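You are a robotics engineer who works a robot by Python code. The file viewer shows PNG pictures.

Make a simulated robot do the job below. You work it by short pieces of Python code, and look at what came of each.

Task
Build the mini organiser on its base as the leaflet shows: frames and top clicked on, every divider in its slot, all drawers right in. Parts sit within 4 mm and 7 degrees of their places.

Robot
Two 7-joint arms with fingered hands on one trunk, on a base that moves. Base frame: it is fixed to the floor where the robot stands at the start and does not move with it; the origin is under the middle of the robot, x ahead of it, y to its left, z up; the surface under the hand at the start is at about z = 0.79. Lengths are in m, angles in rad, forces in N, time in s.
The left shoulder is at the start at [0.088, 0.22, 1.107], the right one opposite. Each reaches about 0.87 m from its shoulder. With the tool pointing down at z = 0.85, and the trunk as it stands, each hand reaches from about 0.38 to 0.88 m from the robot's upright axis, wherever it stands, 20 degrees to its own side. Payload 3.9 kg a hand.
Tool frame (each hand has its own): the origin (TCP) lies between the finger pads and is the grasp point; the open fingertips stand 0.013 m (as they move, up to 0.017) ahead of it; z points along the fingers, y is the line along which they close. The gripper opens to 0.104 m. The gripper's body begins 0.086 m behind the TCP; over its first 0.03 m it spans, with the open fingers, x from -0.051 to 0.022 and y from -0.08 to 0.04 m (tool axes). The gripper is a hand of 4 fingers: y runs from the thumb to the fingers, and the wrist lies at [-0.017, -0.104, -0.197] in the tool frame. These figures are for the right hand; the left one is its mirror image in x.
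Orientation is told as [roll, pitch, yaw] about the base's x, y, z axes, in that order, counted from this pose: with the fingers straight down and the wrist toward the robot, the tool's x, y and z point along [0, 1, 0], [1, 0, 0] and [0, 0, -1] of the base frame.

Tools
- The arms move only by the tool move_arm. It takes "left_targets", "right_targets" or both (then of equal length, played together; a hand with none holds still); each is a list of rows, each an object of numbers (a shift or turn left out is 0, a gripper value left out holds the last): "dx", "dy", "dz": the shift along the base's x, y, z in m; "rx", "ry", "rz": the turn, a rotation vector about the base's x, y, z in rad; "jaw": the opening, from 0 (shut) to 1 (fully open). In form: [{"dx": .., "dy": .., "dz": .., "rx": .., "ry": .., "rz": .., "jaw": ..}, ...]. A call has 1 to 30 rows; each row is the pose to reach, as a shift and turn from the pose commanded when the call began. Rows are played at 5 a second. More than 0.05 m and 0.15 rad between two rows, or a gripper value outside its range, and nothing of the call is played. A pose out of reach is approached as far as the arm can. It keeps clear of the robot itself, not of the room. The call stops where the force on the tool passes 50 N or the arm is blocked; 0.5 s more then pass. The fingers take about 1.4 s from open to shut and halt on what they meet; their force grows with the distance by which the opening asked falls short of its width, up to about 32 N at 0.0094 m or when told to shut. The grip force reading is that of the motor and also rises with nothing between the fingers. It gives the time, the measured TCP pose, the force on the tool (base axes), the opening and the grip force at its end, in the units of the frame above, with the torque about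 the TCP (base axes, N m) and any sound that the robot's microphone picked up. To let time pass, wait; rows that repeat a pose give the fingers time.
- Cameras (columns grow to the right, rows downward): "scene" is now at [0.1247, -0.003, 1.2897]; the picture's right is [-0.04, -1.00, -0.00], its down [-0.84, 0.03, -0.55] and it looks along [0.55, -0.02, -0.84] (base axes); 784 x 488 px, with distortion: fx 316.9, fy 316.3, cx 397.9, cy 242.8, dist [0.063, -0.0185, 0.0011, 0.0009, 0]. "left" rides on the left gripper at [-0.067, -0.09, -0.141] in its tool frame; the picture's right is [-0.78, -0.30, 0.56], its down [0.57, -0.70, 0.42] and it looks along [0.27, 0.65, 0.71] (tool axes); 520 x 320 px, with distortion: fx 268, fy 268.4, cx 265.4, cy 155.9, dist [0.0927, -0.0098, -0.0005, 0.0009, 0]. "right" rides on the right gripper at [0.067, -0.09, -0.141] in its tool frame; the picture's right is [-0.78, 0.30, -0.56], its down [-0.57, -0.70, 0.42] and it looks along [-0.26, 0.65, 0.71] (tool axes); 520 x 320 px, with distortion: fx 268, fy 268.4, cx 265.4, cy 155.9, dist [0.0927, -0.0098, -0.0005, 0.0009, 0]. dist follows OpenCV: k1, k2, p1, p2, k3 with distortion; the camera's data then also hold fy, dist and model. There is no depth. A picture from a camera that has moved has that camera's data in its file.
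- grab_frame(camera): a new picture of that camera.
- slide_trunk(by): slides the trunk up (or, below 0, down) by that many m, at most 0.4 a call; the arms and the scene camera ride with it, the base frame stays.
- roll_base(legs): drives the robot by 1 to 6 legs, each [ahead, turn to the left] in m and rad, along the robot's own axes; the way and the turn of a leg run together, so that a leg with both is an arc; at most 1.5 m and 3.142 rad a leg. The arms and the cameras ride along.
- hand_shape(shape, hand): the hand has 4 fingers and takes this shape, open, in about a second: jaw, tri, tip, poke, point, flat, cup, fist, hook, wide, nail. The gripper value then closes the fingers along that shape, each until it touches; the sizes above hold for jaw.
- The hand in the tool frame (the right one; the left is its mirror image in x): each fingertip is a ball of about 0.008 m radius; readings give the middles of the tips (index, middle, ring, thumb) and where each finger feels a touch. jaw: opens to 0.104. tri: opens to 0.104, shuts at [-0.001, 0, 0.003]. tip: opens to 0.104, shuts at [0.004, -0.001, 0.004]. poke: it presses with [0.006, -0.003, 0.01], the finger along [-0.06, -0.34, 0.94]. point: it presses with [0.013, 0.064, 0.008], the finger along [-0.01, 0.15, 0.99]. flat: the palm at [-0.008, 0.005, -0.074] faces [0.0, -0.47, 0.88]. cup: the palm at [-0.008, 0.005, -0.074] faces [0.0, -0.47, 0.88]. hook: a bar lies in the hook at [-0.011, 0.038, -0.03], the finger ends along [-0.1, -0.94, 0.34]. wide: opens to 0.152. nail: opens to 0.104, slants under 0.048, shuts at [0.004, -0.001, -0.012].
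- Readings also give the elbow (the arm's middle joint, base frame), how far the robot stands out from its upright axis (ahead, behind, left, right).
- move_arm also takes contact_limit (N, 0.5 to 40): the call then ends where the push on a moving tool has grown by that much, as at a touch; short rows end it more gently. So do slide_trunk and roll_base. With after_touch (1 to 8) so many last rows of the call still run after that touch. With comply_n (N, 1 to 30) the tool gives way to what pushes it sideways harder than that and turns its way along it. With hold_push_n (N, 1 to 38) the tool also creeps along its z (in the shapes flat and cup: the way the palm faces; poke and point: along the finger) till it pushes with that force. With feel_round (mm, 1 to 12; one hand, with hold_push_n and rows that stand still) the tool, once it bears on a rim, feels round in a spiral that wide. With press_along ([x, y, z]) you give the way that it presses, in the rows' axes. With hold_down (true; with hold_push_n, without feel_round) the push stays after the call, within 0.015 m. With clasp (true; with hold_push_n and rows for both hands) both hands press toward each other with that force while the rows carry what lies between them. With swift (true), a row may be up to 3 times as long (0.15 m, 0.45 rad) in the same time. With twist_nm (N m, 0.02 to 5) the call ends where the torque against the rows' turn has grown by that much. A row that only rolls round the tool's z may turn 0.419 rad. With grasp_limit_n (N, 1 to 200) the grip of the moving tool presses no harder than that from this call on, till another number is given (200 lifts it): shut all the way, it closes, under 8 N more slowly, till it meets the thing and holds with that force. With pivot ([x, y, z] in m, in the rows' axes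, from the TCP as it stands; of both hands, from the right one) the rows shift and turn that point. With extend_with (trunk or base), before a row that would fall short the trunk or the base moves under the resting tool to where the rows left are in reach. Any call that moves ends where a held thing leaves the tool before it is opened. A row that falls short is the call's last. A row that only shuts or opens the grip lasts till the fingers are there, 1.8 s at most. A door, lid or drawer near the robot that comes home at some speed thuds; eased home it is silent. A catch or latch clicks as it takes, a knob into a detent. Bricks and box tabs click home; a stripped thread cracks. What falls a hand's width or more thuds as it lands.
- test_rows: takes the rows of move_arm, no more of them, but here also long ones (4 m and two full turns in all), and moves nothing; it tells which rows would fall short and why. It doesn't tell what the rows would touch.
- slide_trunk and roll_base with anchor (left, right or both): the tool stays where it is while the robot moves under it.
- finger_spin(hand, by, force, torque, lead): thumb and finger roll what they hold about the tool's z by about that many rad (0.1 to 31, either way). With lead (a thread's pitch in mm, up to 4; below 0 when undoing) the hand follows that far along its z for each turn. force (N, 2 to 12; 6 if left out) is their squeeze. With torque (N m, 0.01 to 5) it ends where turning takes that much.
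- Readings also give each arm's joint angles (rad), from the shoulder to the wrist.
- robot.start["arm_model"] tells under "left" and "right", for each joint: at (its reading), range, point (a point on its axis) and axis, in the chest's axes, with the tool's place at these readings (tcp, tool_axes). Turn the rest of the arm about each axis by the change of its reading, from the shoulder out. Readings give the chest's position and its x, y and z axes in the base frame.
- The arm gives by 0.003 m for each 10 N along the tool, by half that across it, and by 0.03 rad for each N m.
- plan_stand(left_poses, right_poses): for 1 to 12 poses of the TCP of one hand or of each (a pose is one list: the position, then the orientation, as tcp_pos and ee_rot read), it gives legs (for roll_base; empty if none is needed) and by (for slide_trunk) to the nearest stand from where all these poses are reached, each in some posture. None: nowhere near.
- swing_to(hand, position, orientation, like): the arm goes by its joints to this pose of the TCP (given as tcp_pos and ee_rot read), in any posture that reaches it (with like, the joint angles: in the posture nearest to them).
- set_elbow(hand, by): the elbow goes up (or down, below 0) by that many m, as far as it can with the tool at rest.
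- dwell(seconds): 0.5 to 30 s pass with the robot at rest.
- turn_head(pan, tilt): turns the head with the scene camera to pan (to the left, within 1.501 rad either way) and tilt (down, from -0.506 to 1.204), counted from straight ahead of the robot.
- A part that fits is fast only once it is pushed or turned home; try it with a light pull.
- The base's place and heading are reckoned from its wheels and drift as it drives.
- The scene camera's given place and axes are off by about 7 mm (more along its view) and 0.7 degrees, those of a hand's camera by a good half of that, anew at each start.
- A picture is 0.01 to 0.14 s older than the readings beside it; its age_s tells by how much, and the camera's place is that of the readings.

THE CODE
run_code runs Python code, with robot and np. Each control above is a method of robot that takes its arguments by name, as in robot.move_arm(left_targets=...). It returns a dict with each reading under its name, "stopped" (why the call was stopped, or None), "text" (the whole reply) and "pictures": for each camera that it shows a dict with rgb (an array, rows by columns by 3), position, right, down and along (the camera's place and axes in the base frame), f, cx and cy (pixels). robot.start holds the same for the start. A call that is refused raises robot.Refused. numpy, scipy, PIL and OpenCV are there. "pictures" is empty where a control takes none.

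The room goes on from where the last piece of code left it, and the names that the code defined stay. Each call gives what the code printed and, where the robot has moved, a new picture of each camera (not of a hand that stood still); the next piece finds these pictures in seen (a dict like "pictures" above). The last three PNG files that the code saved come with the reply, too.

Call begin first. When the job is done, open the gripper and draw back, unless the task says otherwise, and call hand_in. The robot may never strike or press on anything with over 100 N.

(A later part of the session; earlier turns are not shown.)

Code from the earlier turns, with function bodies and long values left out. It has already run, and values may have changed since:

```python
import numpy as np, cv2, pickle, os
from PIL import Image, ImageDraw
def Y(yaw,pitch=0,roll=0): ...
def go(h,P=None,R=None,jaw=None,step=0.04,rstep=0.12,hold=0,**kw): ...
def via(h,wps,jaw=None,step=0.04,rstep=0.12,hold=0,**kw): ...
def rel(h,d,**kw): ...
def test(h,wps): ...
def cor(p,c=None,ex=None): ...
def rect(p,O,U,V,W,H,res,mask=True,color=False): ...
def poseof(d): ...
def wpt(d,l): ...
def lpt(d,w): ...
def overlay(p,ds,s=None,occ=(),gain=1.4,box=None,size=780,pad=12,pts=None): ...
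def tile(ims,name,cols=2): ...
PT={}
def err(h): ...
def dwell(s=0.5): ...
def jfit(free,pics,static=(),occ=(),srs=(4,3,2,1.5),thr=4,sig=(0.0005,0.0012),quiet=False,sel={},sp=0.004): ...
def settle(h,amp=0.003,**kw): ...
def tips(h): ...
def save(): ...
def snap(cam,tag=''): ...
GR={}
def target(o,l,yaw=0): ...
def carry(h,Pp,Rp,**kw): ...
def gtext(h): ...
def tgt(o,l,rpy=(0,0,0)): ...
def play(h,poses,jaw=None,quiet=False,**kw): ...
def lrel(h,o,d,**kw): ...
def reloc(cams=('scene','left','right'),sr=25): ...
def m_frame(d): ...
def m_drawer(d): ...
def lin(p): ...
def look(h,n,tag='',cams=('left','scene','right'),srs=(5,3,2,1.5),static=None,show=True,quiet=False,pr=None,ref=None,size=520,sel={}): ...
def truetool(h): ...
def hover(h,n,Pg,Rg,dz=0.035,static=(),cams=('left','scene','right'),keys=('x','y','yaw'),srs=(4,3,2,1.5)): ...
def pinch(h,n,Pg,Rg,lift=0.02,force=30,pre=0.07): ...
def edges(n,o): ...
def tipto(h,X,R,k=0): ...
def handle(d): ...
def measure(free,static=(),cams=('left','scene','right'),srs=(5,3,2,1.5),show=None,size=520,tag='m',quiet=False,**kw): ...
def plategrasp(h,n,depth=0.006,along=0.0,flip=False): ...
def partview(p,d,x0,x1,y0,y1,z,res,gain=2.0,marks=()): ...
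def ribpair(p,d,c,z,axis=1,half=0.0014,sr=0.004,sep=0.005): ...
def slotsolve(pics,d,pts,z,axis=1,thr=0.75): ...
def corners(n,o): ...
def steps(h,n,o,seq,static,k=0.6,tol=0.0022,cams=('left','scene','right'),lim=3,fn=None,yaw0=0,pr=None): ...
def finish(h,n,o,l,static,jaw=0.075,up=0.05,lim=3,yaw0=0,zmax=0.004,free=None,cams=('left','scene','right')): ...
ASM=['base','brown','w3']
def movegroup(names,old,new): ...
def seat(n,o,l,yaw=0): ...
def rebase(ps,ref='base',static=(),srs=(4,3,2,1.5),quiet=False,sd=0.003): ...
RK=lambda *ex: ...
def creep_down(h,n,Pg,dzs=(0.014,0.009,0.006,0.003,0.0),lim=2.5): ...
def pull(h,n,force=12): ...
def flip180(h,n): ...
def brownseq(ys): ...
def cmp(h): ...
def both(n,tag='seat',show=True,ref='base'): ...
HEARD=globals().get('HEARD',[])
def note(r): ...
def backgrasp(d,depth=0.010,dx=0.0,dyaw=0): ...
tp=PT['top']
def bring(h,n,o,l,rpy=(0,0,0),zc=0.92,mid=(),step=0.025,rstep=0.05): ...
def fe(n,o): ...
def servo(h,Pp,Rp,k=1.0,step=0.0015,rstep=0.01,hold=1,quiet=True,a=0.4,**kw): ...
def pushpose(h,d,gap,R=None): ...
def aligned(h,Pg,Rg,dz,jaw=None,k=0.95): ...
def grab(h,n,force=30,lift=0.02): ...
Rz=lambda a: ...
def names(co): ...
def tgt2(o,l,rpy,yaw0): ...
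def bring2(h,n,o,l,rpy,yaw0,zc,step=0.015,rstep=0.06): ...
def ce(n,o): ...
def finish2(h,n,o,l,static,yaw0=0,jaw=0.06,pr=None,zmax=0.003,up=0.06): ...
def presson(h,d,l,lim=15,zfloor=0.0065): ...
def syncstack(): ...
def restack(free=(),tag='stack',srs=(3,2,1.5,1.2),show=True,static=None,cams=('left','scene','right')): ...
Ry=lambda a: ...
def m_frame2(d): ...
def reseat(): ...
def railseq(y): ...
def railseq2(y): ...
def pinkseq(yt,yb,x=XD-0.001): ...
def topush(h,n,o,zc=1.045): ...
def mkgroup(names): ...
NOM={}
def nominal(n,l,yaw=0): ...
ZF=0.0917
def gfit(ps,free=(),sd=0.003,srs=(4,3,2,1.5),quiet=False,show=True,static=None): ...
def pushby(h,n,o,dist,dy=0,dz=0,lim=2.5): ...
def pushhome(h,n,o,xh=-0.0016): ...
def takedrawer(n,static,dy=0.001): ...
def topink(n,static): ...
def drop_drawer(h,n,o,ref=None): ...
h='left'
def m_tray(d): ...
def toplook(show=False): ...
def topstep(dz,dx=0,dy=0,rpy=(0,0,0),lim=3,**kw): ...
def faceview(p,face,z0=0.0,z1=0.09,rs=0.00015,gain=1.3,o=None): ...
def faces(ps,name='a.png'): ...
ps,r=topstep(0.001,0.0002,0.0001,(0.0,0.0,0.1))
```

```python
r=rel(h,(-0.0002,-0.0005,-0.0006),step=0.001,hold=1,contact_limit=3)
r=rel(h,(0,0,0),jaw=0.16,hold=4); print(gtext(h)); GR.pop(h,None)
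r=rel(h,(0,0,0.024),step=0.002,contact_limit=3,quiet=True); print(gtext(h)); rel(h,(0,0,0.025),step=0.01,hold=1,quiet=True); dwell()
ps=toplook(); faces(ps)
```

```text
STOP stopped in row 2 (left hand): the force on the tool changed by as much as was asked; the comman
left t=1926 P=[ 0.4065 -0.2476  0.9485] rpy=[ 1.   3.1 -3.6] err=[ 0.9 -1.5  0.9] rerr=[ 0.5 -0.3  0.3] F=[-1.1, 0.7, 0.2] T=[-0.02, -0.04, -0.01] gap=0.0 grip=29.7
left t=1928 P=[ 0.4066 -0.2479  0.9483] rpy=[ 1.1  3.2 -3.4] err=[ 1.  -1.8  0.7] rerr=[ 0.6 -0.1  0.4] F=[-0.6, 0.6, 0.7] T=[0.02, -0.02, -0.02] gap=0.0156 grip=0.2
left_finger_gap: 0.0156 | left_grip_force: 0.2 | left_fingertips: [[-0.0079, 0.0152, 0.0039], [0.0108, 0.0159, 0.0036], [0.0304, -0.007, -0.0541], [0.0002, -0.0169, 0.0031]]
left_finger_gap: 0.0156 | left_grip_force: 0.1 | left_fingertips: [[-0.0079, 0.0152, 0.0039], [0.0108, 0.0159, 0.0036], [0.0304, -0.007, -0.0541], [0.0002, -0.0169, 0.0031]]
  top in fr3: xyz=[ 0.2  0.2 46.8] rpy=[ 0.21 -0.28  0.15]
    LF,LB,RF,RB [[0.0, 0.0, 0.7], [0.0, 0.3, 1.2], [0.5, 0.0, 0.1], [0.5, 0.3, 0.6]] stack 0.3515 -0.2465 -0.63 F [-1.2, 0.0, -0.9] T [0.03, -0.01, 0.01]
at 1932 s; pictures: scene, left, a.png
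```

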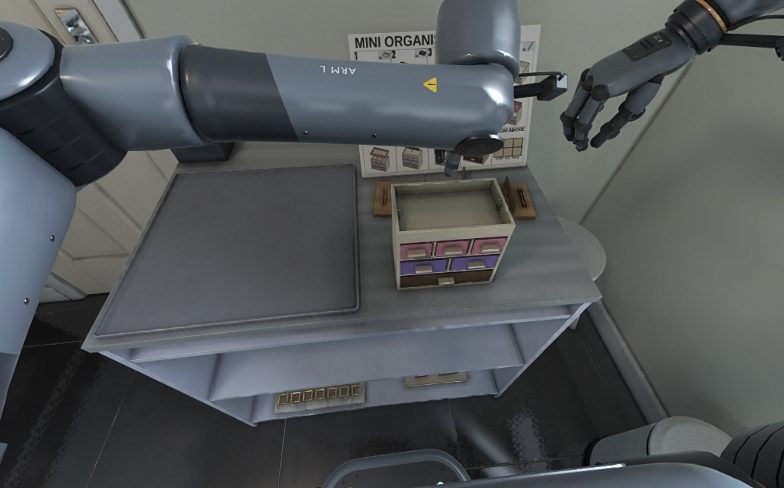

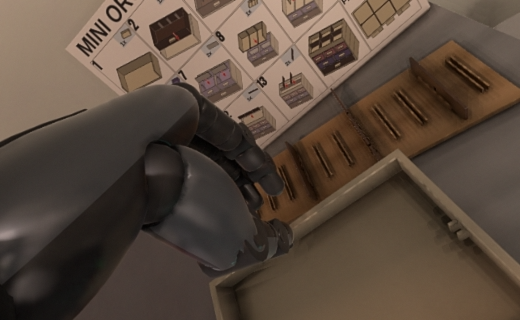

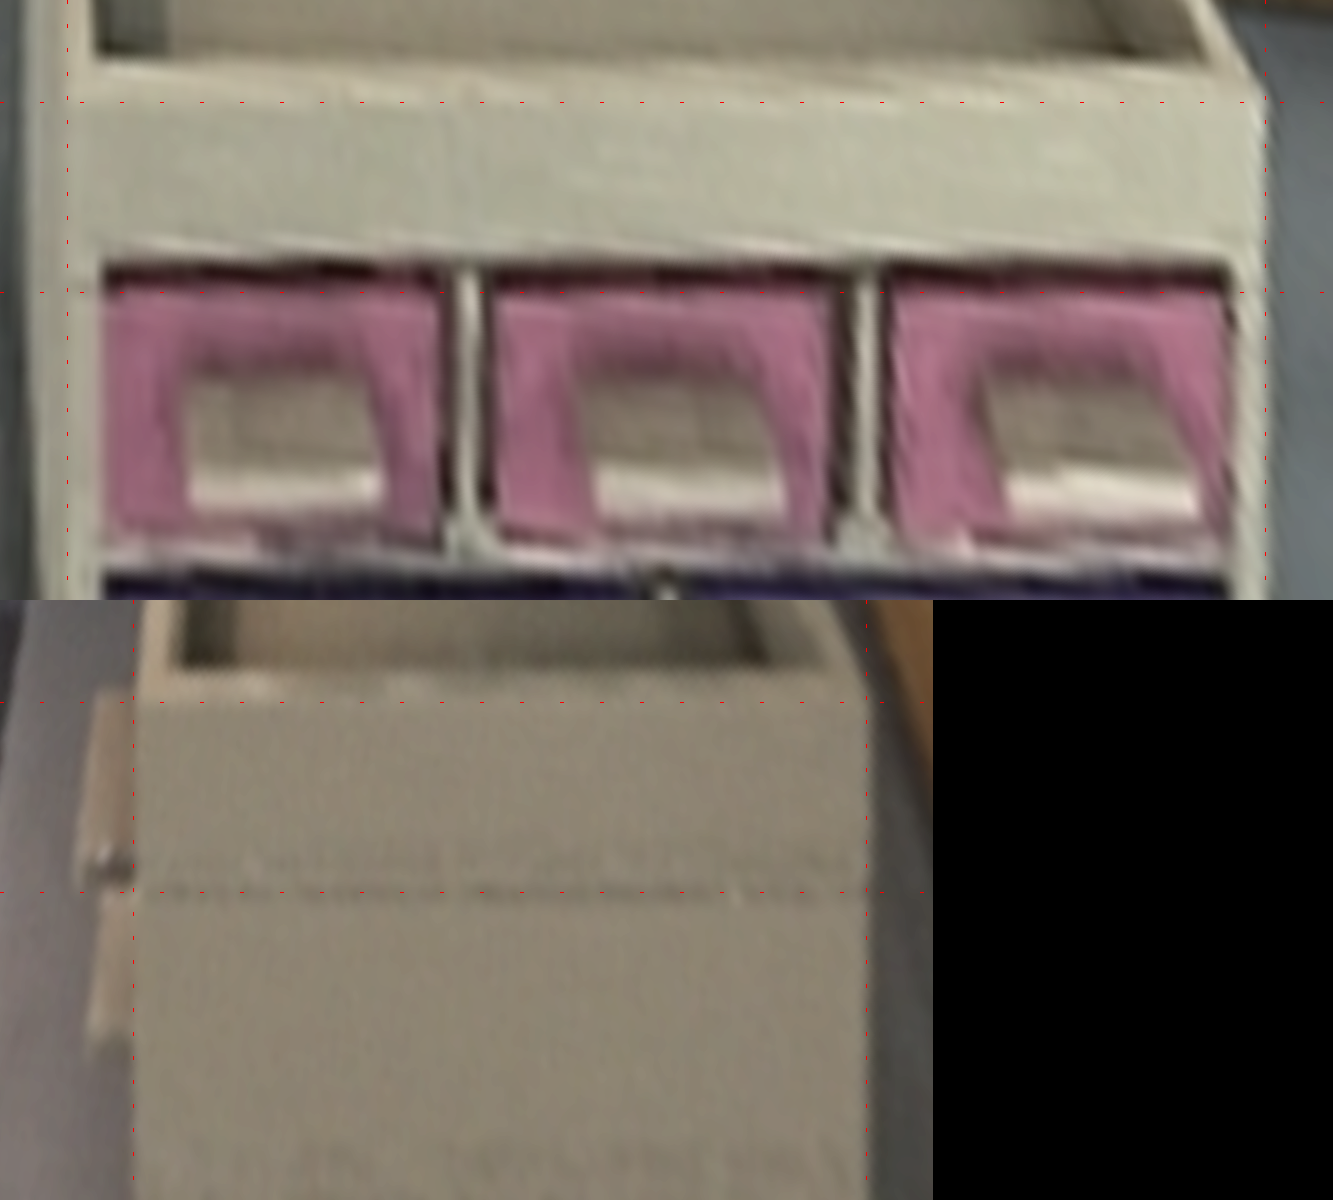

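```python
rel(h,(0,0,0),jaw=0,grasp_limit_n=12,hold=3,quiet=True)
r=presson(h,tp,(-0.006,-0.002),lim=15,zfloor=0.0068); print(HEARD[-3:])
r=rel(h,(0,0,0.02),step=0.004,quiet=True); rel(h,(0,0,0.05),step=0.01,hold=1,quiet=True); dwell()
ps=toplook(); faces(ps)
```

```text
>>> heard: snap
  STOP stopped in row 15 (left hand): the force on the tool changed by as much as was asked; the comma
left t=1943 P=[ 0.3484 -0.2475  0.9488] rpy=[ 0.2 -0.2  0. ] err=[ 1.9 -2.2  0.5] rerr=[ 0.2 -0.2  0.5] F=[-0.2, 0.0, 2.4] T=[-0.03, -0.03, 0.01] gap=0.0 grip=12.1
[[  1.6  -8.2  16. ]
 [ -1.7   9.8  17.1]
 [-10.1  29.3  82.6]
 [ -7.9  -0.8  17.3]]
[(1413.3, 'heard: snap'), (1942.8, 'heard: snap')]
  top in fr3: xyz=[ 0.2 -0.2 46.8] rpy=[ 0.13 -0.09  0.07]
    LF,LB,RF,RB [[0.1, -0.3, 0.7], [0.1, -0.1, 0.8], [0.3, -0.3, 0.3], [0.3, -0.1, 0.4]] stack 0.3513 -0.2465 -0.57 F [0.2, -0.6, -0.3] T [0.02, 0.0, -0.02]
at 1949 s; pictures: scene, left, a.png
```

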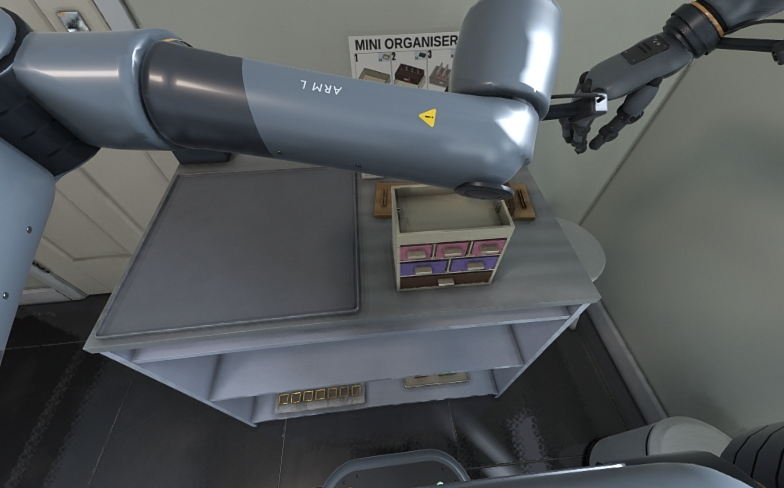

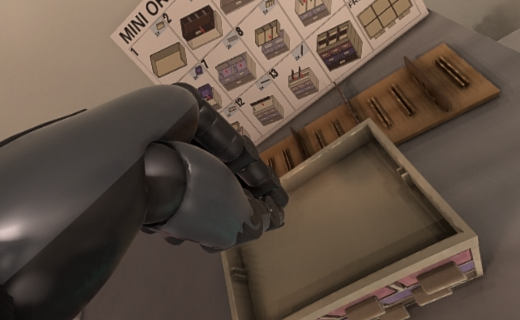

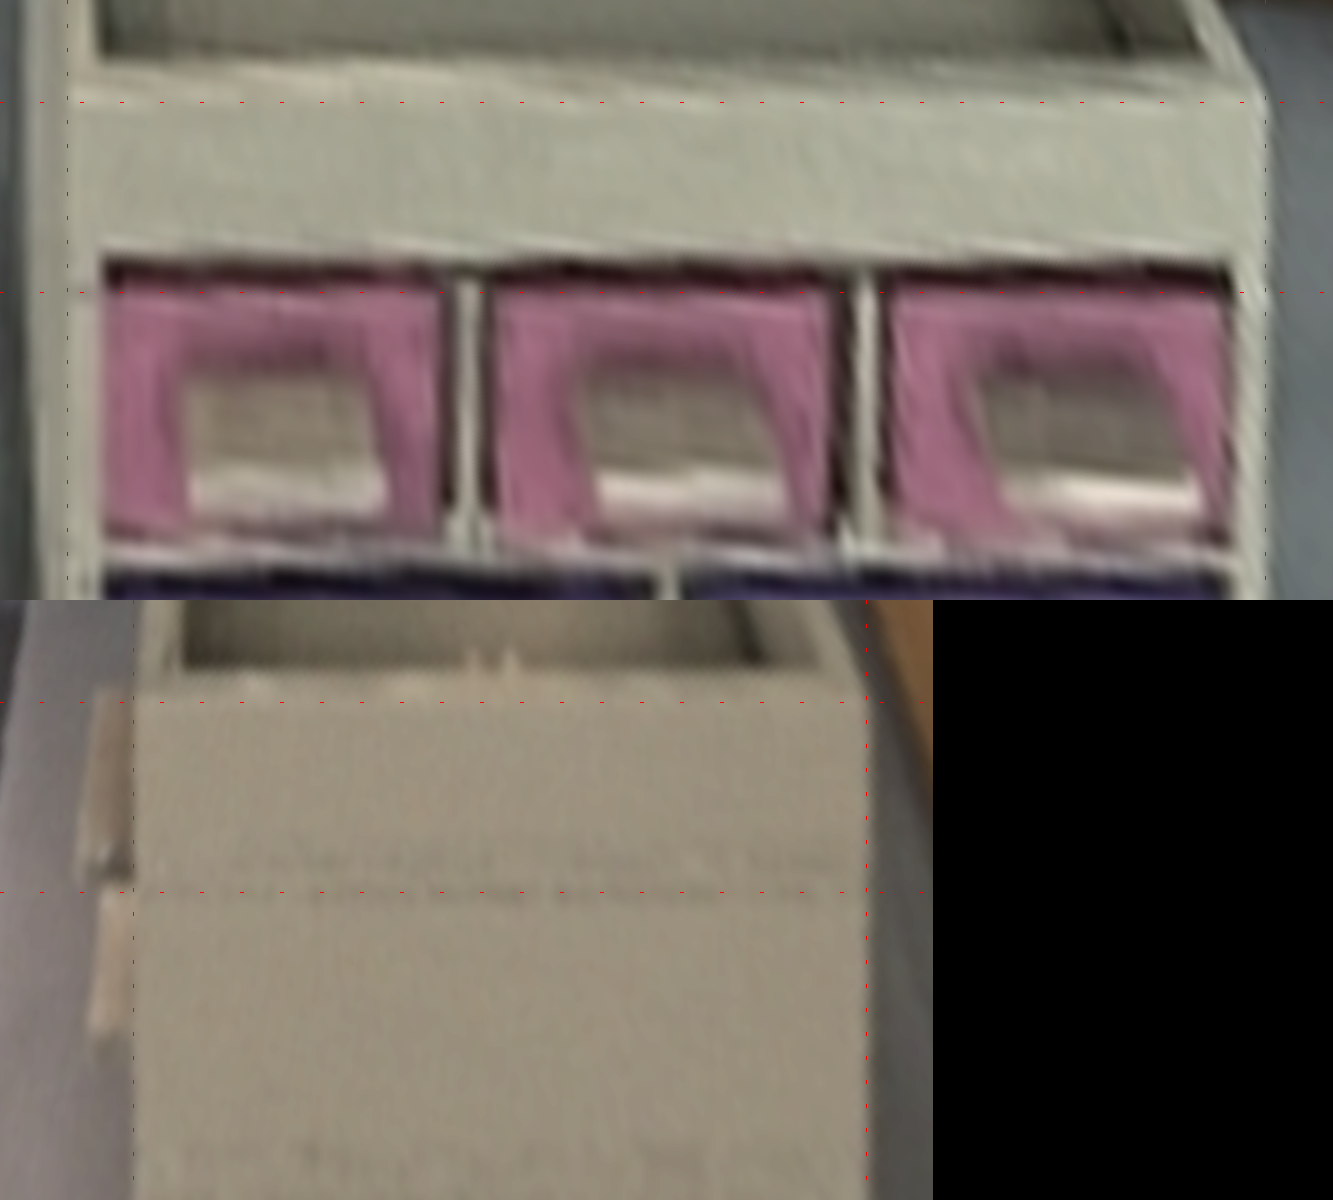

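```python
tp['f']=0.0073; ASM.append('top'); nominal('top',(0,0,ZF+0.0465)); save()
wp=[(np.array([0.36,-0.18,1.05]),Y(-10)),(np.array([0.385,-0.06,1.05]),Y(-75))]
t=test('left',wp); print(t[:200])
if t.startswith('every'): via('left',wp,jaw=0.05,step=0.02,rstep=0.07,quiet=True); dwell()
h='right'; kl=PT['kl']; print(kl, PT['k1'], PT['k2'])
Pg,Rg=plategrasp(h,'kl',0.0065); print(Pg)
wp=[(np.array([0.50,-0.42,1.02]),Rg),(Pg+[0,0,0.12],Rg)]
t=test(h,wp+[(Pg,Rg)]); print(t[:200])
if t.startswith('every'):
    via(h,wp,jaw=0.075,step=0.02,rstep=0.07,quiet=True); dwell()
    ps=[snap(c,'kl') for c in ('left','scene','right')]
    G0=mkgroup(['base']+list(NOM))
    tile([overlay(p,[kl,PT['k1'],PT['k2']],occ=[G0],size=780) for p in ps],'a.png',2)
```

```text
every row is in reach
left fingertips at the last pose, as now bent (base frame): [[0.38, -0.069, 1.044], [0.397, -0.062, 1.047], [0.412, -0.048, 1.111], [0.384, -0.058, 1.046]]
{'name': 'kl', 'type': 'plate', 'x': 0.5210647195546343, 'y': -0.33816695914159856, 'z': 0.7995, 'yaw': -0.12493629426063349, 'D': 0.168, 'W': 0.003, 'H': 0.0235, 'roll': -0.011020533059162615, 'pitch': 0.0} {'name': 'k1', 'type': 'plate', 'x': 0.5339350683844049, 'y': -0.24234247057324335, 'z': 0.7995, 'yaw': -0.12464786866772017, 'D': 0.099, 'W': 0.003, 'H': 0.0235, 'roll': -0.027396175111965324, 'pitch': 0.0} {'name': 'k2', 'type': 'plate', 'x': 0.5081185544054725, 'y': -0.4337393254678638, 'z': 0.7995, 'yaw': -0.12493212168821703, 'D': 0.099, 'W': 0.003, 'H': 0.0235, 'roll': 0.03895546105708529, 'pitch': 0.0}
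[ 0.5211 -0.338   0.8195]
every row is in reach
right fingertips at the last pose, as now bent (base frame): [[0.515, -0.323, 0.814], [0.534, -0.325, 0.814], [0.55, -0.346, 0.873], [0.521, -0.347, 0.815]]
at 1960 s; pictures: scene, right, left, a.png
```

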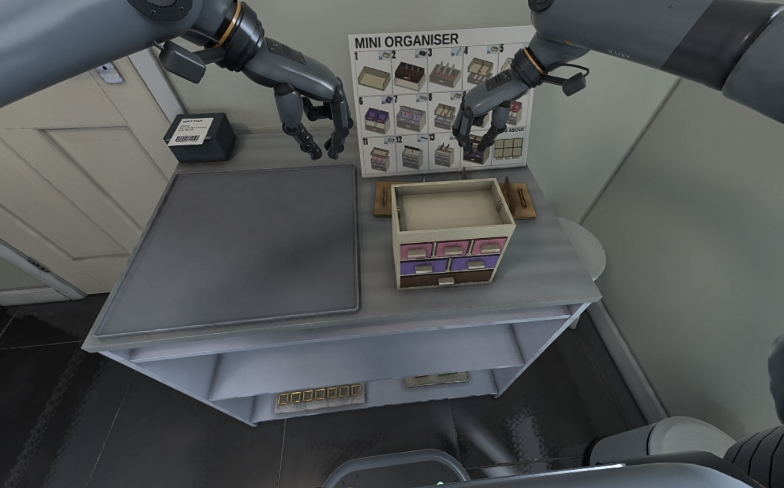

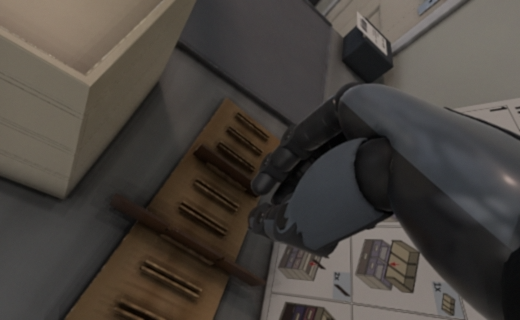

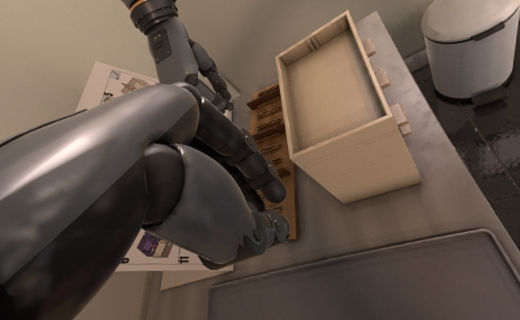

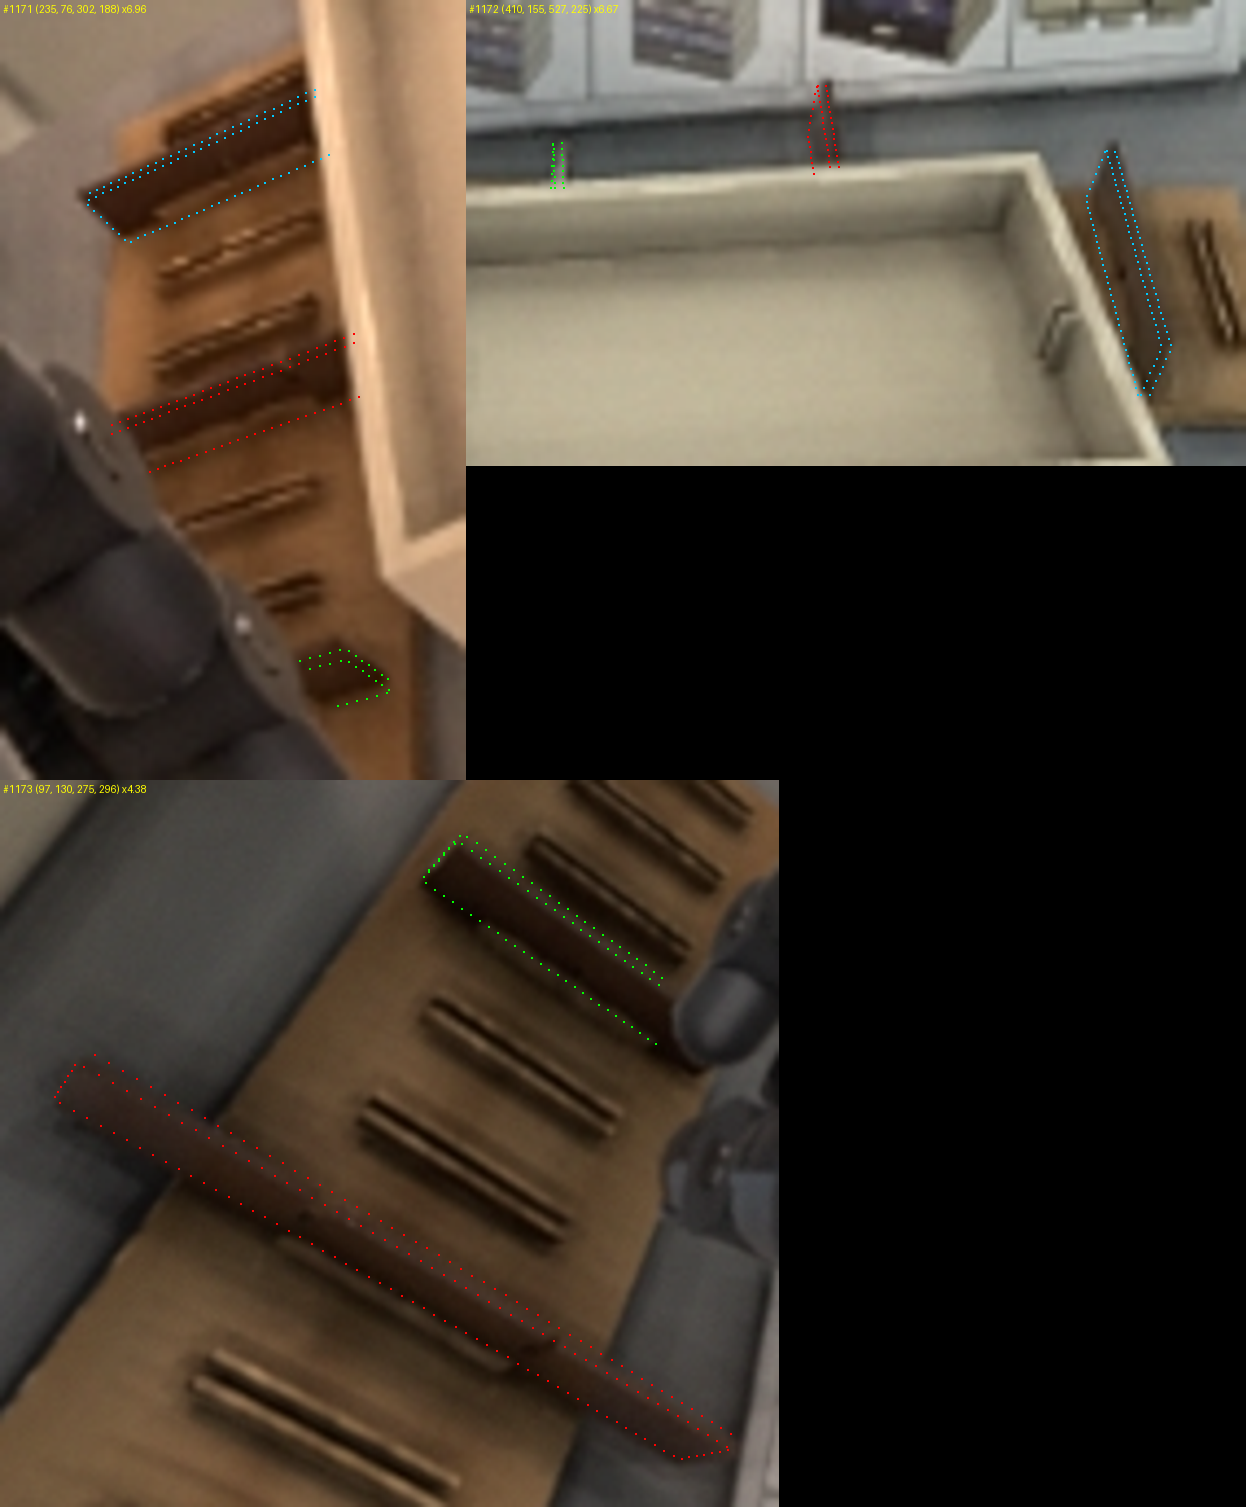

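```python
def GG(): return mkgroup(['base']+list(NOM))
G0=GG()
pa_=ps
go(h,Pg+[0,0,0.06],Rg,step=0.015,quiet=True); settle(h,0.002); dwell(); pb_=[snap('right','kl')]
ps=hover(h,'kl',Pg,Rg,dz=0.033,static=[G0],keys=dict(x=0.002,y=0.002,yaw=0.01))
t2=dict(kl); jfit([(t2,dict(x=0.002,y=0.002,yaw=0.01,roll=0.03,H=0.003,D=0.003))],pa_+pb_+ps,static=[G0],occ=[G0,t2],srs=(3,2,1.5))
def sideview(p,d,side=-1,rs=0.00015,gain=3.0,m=0.008):
    P,R=poseof(d); q=cor(p); O=wpt(d,(side*(d['D']/2+m),side*d['W']/2,d['H']+m)); u=-side*R[:,0]
    g,mk=rect(q,O,u,-R[:,2],int((d['D']+2*m)/rs),int((d['H']+2*m)/rs),rs,mask=False,color=True)
    I=Image.fromarray(np.clip(g*gain*mk[...,None],0,255).astype(np.uint8)); dr=ImageDraw.Draw(I)
    for x in np.arange(-0.08,0.081,0.01): X=(d['D']/2+m+x)/rs; dr.line([X,0,X,14 if abs(x)>1e-6 else 30],fill=(0,255,0))
    for X in (m/rs,(m+d['D'])/rs):
        for yy in range(0,I.height,16): dr.point([X,yy],fill=(255,0,0))
    for Z in (m/rs,(m+d['H'])/rs):
        for xx in range(0,I.width,16): dr.point([xx,Z],fill=(255,0,0))
    return I
def vstack(ims,name):
    I=Image.new('RGB',(max(i.width for i in ims),sum(i.height for i in ims))); y=0
    for i in ims: I.paste(i,(0,y)); y+=i.height
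    I.save(name)
vstack([sideview(p,kl) for p in (pa_[2],pb_[0],ps[2])],'b.png')
```

```text
ferr [ 1.1   3.11 -0.44  0.12 -0.81  0.16]
  kl x=520.7(0.6) y=-338.7(0.4) yaw=-7.43(0.28) n [42, 6, 60]
  med 0.31 pic shifts [[0.8, -0.0, -0.0], [-0.0, 0.2, 0.3], [-0.2, 0.2, -0.1]]
tips in part [[-6.9, 14.7, 47.9], [11.7, 16.1, 48.7], [30.3, -4.8, 106.7], [1.1, -8.5, 48.8]]
  kl x=520.9(0.5) y=-338.9(0.3) yaw=-7.31(0.17) roll=0.20(0.81) H=24.9(0.6) D=168.3(1.0) n [57, 37, 96, 104, 43, 11, 61]
  med 0.3 pic shifts [[0.7, -0.1, -0.1], [-0.0, 0.2, 0.2], [-0.4, -0.6, -0.4], [-0.2, -0.1, -0.1], [0.8, -0.0, -0.0], [-0.0, 0.2, 0.3], [-0.2, 0.2, -0.1]]
at 1969 s; pictures: scene, right, a.png, b.png
```

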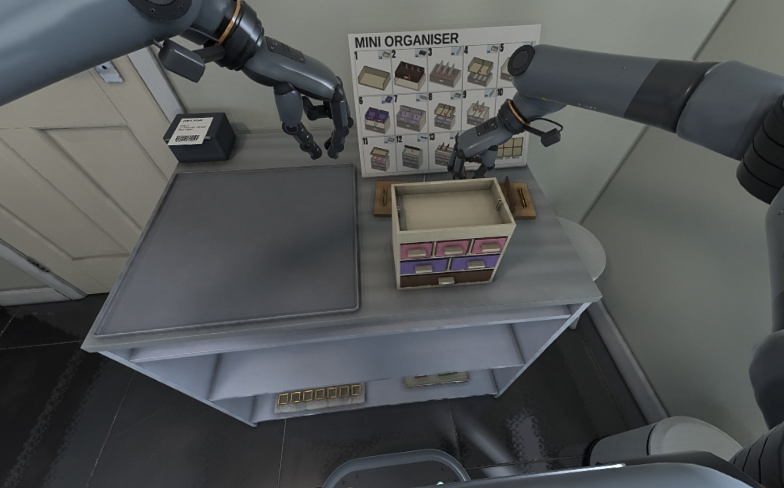

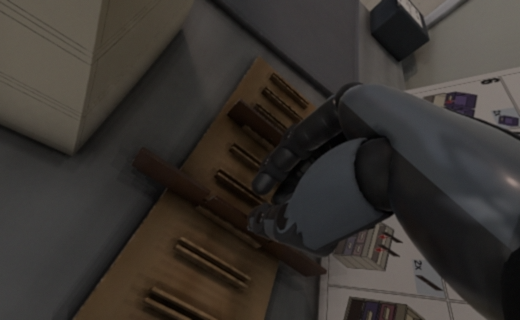

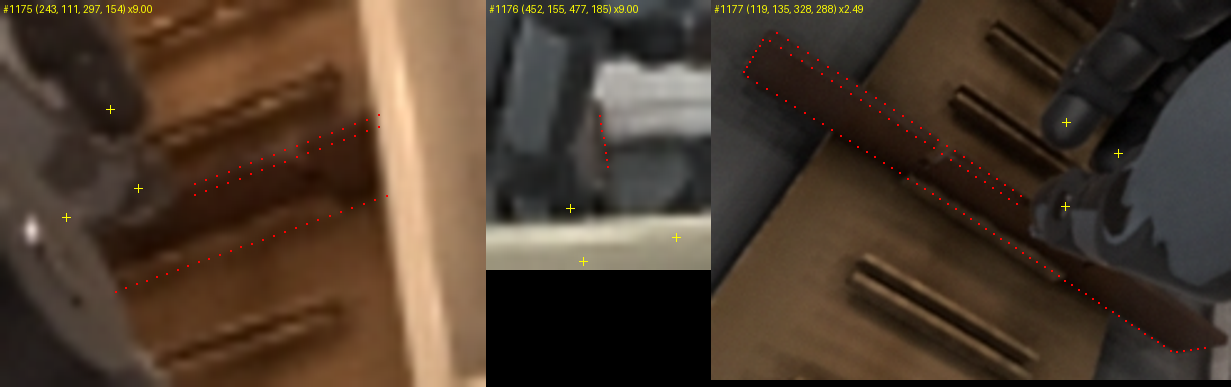

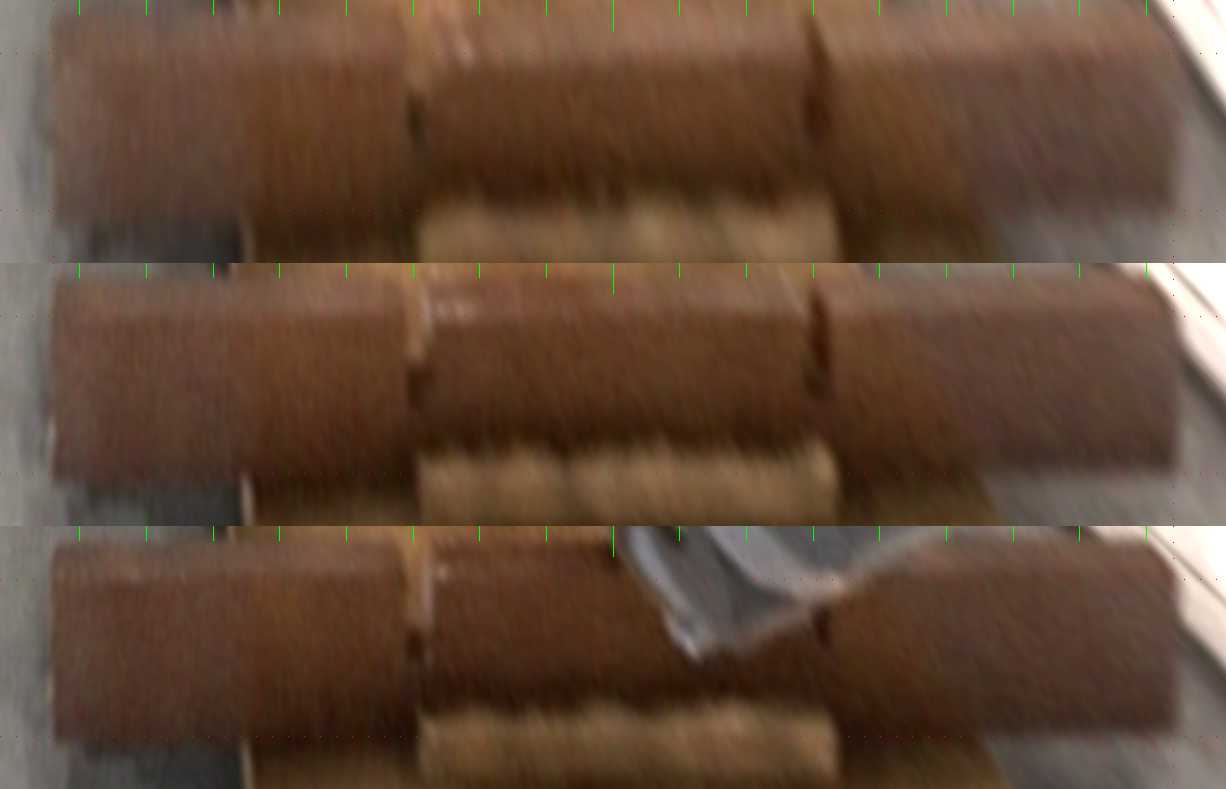

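```python
kl.update(x=t2['x'],y=t2['y'],yaw=t2['yaw'],roll=0.0,D=0.1683,H=0.024)
Pg,Rg=plategrasp(h,'kl',0.0065,along=-0.001); Pg=Pg+[0,0,0.001]
Pc=aligned(h,Pg,Rg,0.022)
ok=creep_down(h,'kl',Pc,dzs=(0.018,0.013,0.008,0.004,0.0)); print(ok)
ps=[snap(c,'kl grasp') for c in ('left','scene','right')]
jfit([(kl,dict(x=0.001,y=0.001,yaw=0.005))],ps,static=[G0],occ=[G0,kl],srs=(3,2,1.5)); print((lpt(kl,tips(h))*1000).round(1).tolist())
tile([overlay(p,[kl],occ=[G0,kl],size=520,pts=tips(h)) for p in ps],'a.png',3)
```

```text
offset [ 1.2  2.7 -0.5]
0.018 idx [-8.3 12.2 33.4] mid [10.3 13.6 34.2] thumb [ -0.4 -11.1  34.6] [-0.6, 0.2, -0.5] []
0.013 idx [-9.  11.3 29.4] mid [ 9.6 12.7 30.2] thumb [ -1.  -11.9  30.6] [-0.3, 0.0, -0.7] []
0.008 idx [-9.3 12.2 23.6] mid [ 9.3 13.6 24.4] thumb [ -1.4 -11.1  24.8] [0.2, -0.1, 0.4] []
0.004 idx [-8.3 11.3 20. ] mid [10.3 12.7 20.9] thumb [ -0.4 -12.   21.3] [-0.4, -0.4, -0.3] []
0.0 idx [-8.4 10.9 16.1] mid [10.2 12.3 17. ] thumb [ -0.5 -12.4  17.4] [0.6, 0.2, 1.0] []
True
  kl x=520.9(0.4) y=-338.6(0.5) yaw=-7.36(0.24) n [24, 6, 41]
  med 0.31 pic shifts [[0.8, -0.1, -0.1], [-0.0, 0.2, 0.3], [-0.6, 0.1, -0.2]]
[[-8.4, 10.6, 16.1], [10.2, 12.0, 17.0], [28.7, -8.3, 75.2], [-0.5, -12.7, 17.4]]
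at 1975 s; pictures: scene, right, a.png
```

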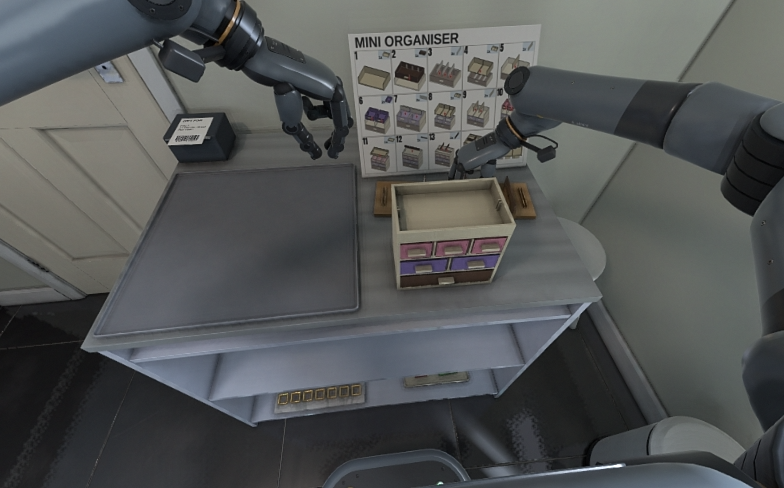

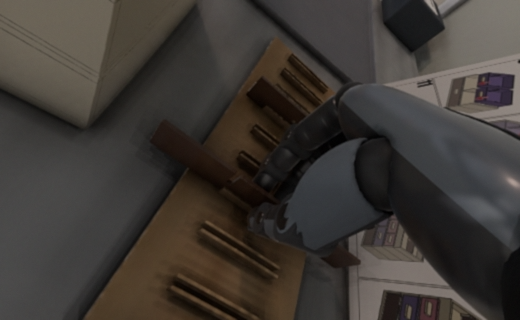

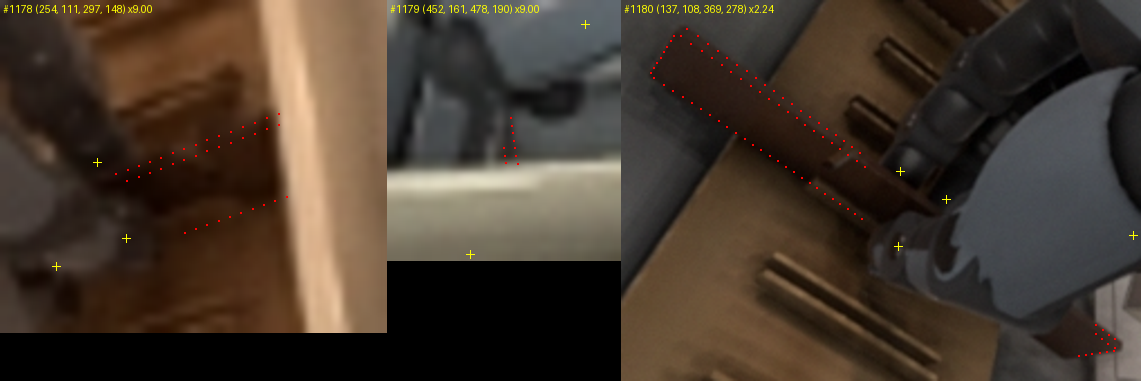

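```python
ok=pull(h,'kl'); print(ok)
ps=look(h,'kl',static=[G0],ref=tp); cmp(h); print((lpt(kl,tips(h))*1000).round(1))
tile([overlay(p,[kl],occ=[G0,kl],size=520) for p in ps],'a.png',3)
```

```text
right_finger_gap: 0.0 | right_grip_force: 11.9 | right_fingertips: [[0.007, 0.006, 0.0045], [-0.011, 0.0073, 0.0039], [-0.0295, -0.0058, -0.0622], [0.0007, -0.0082, 0.0024]] | right_touch: [[0.0078, 0.0008, 0.0045], [-0.0112, 0.0011, 0.0033], -, [-0.0002, -0.0025, 0.0024]]
right t=1980 P=[ 0.5198 -0.3383  0.8696] rpy=[-0.8 -0.2 83. ] err=[ 1.1  3.1 -1.4] rerr=[ 0.1 -0.8  0.3] F=[0.7, 0.2, -1.0] T=[-0.02, 0.01, 0.0] gap=0.0 grip=11.9
right_finger_gap: 0.0 | right_grip_force: 12.7 | right_fingertips: [[0.007, 0.006, 0.0045], [-0.011, 0.0073, 0.0039], [-0.0294, -0.005, -0.0639], [0.0007, -0.0082, 0.0024]] | right_touch: [[0.0075, 0.0013, 0.0042], [-0.0106, 0.0012, 0.003], -, [0.0002, -0.0026, 0.0029]]
True
  kl x=519.8(0.4) y=-340.2(0.4) z=849.6(0.5) yaw=-7.57(0.34) roll=-4.31(1.07) pitch=-1.08(0.55) n [42, 15, 64]
  med 0.29 pic shifts [[0.3, 0.0, -0.1], [0.0, 0.2, 0.2], [0.4, -0.3, 0.3]]
  kl in top: xyz=[169.5 -92.  -78.1] rpy=[-4.31 -1.08 -7.  ]
  true-cmd [ 0.   3.4 -2.3] [ 0.11 -0.83  0.32]  fused-cmd [ 0.3  3.  -2.1] [ 0.08 -0.83  0.32]  inhand [-1.  -2.2 19.1] [ -4.53  -0.27 -90.58]
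[[-7.7  6.6 15.4]
 [10.3  8.  16. ]
 [29.1 -9.4 82.6]
 [-1.2 -7.7 16.3]]
at 1981 s; pictures: scene, right, a.png
```

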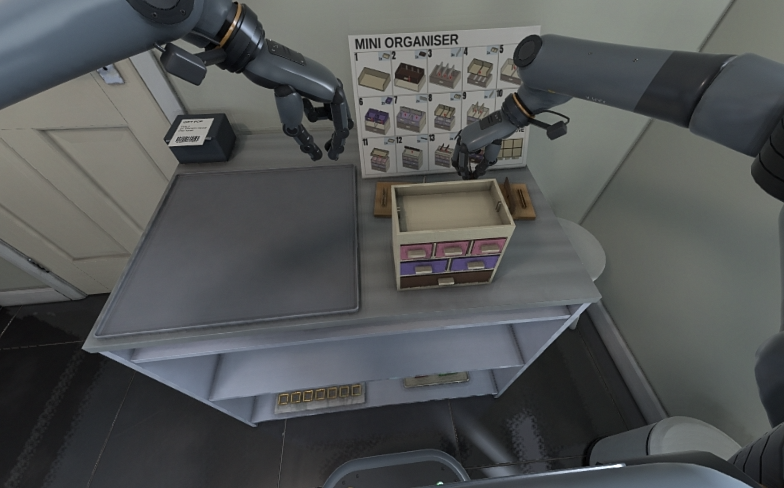

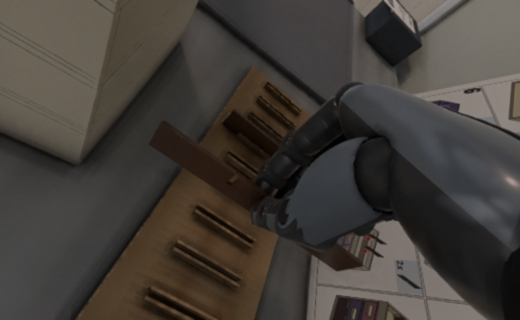

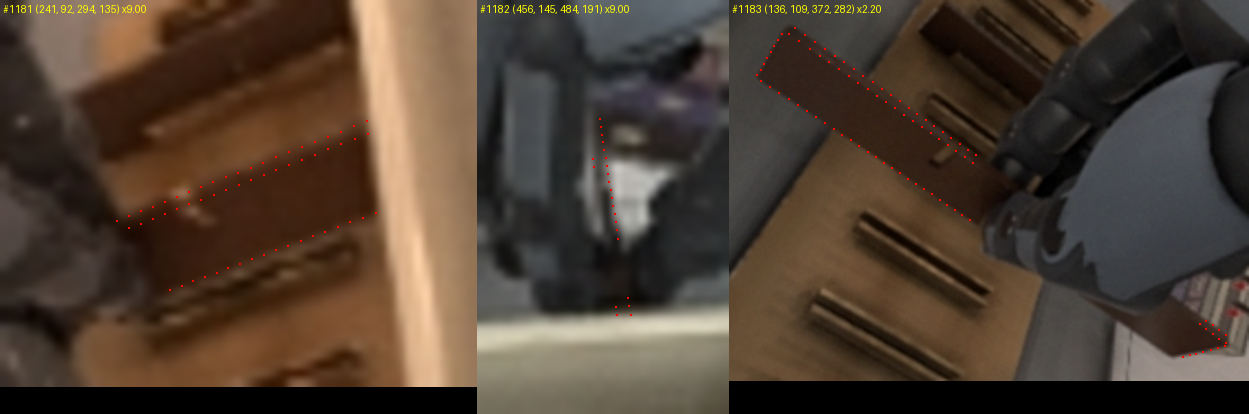

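```python
ok=bring2(h,'kl',tp,(0,0,0.0284+0.022),(0,0,0),90,zc=1.0); print(ok)
if ok:
    G0=GG()
    ps=look(h,'kl',static=[G0],ref=tp,show=False); cmp(h); corners('kl',tp)
    tile([overlay(p,[kl,tp],occ=[G0,kl],size=780) for p in ps],'a.png',2)
```

```text
right t=1991 P=[ 0.3527 -0.2437  0.9964] rpy=[  -0.5   -4.8 -179.7] err=[ 2.1  3.8 -0.9] rerr=[0.7 0.2 0.2] F=[0.8, -0.4, -0.3] T=[0.0, -0.01, 0.03] gap=0.0006 grip=12.2
right_finger_gap: 0.0008 | right_grip_force: 11.5 | right_fingertips: [[0.007, 0.006, 0.0045], [-0.0113, 0.0061, 0.003], [-0.0301, -0.0044, -0.0661], [0.0007, -0.0082, 0.0024]] | right_touch: [[0.0068, 0.0009, 0.0034], [-0.0107, 0.0012, 0.0033], -, [-0.0004, -0.0019, 0.003]]
True
  kl x=351.5(0.3) y=-244.9(0.3) z=976.0(0.3) yaw=90.57(0.20) roll=2.13(0.83) pitch=-0.12(0.31) n [65, 109, 62]
  med 0.32 pic shifts [[0.5, 0.0, -0.1], [0.0, 0.3, 0.3], [-0.3, -0.1, 1.2]]
  kl in top: xyz=[ 0.2  1.6 48.3] rpy=[ 2.13 -0.12 91.15]
  true-cmd [ 0.6  1.4 -2.1] [0.67 0.22 0.19]  fused-cmd [ 1.8  1.4 -1.4] [0.69 0.16 0.17]  inhand [-1.  -1.9 19.2] [ -2.62   0.35 -89.67]
     bottom corners [[1.9, -82.6, 48.1], [-1.5, 85.7, 48.5]]
at 1994 s; pictures: scene, right, a.png
```

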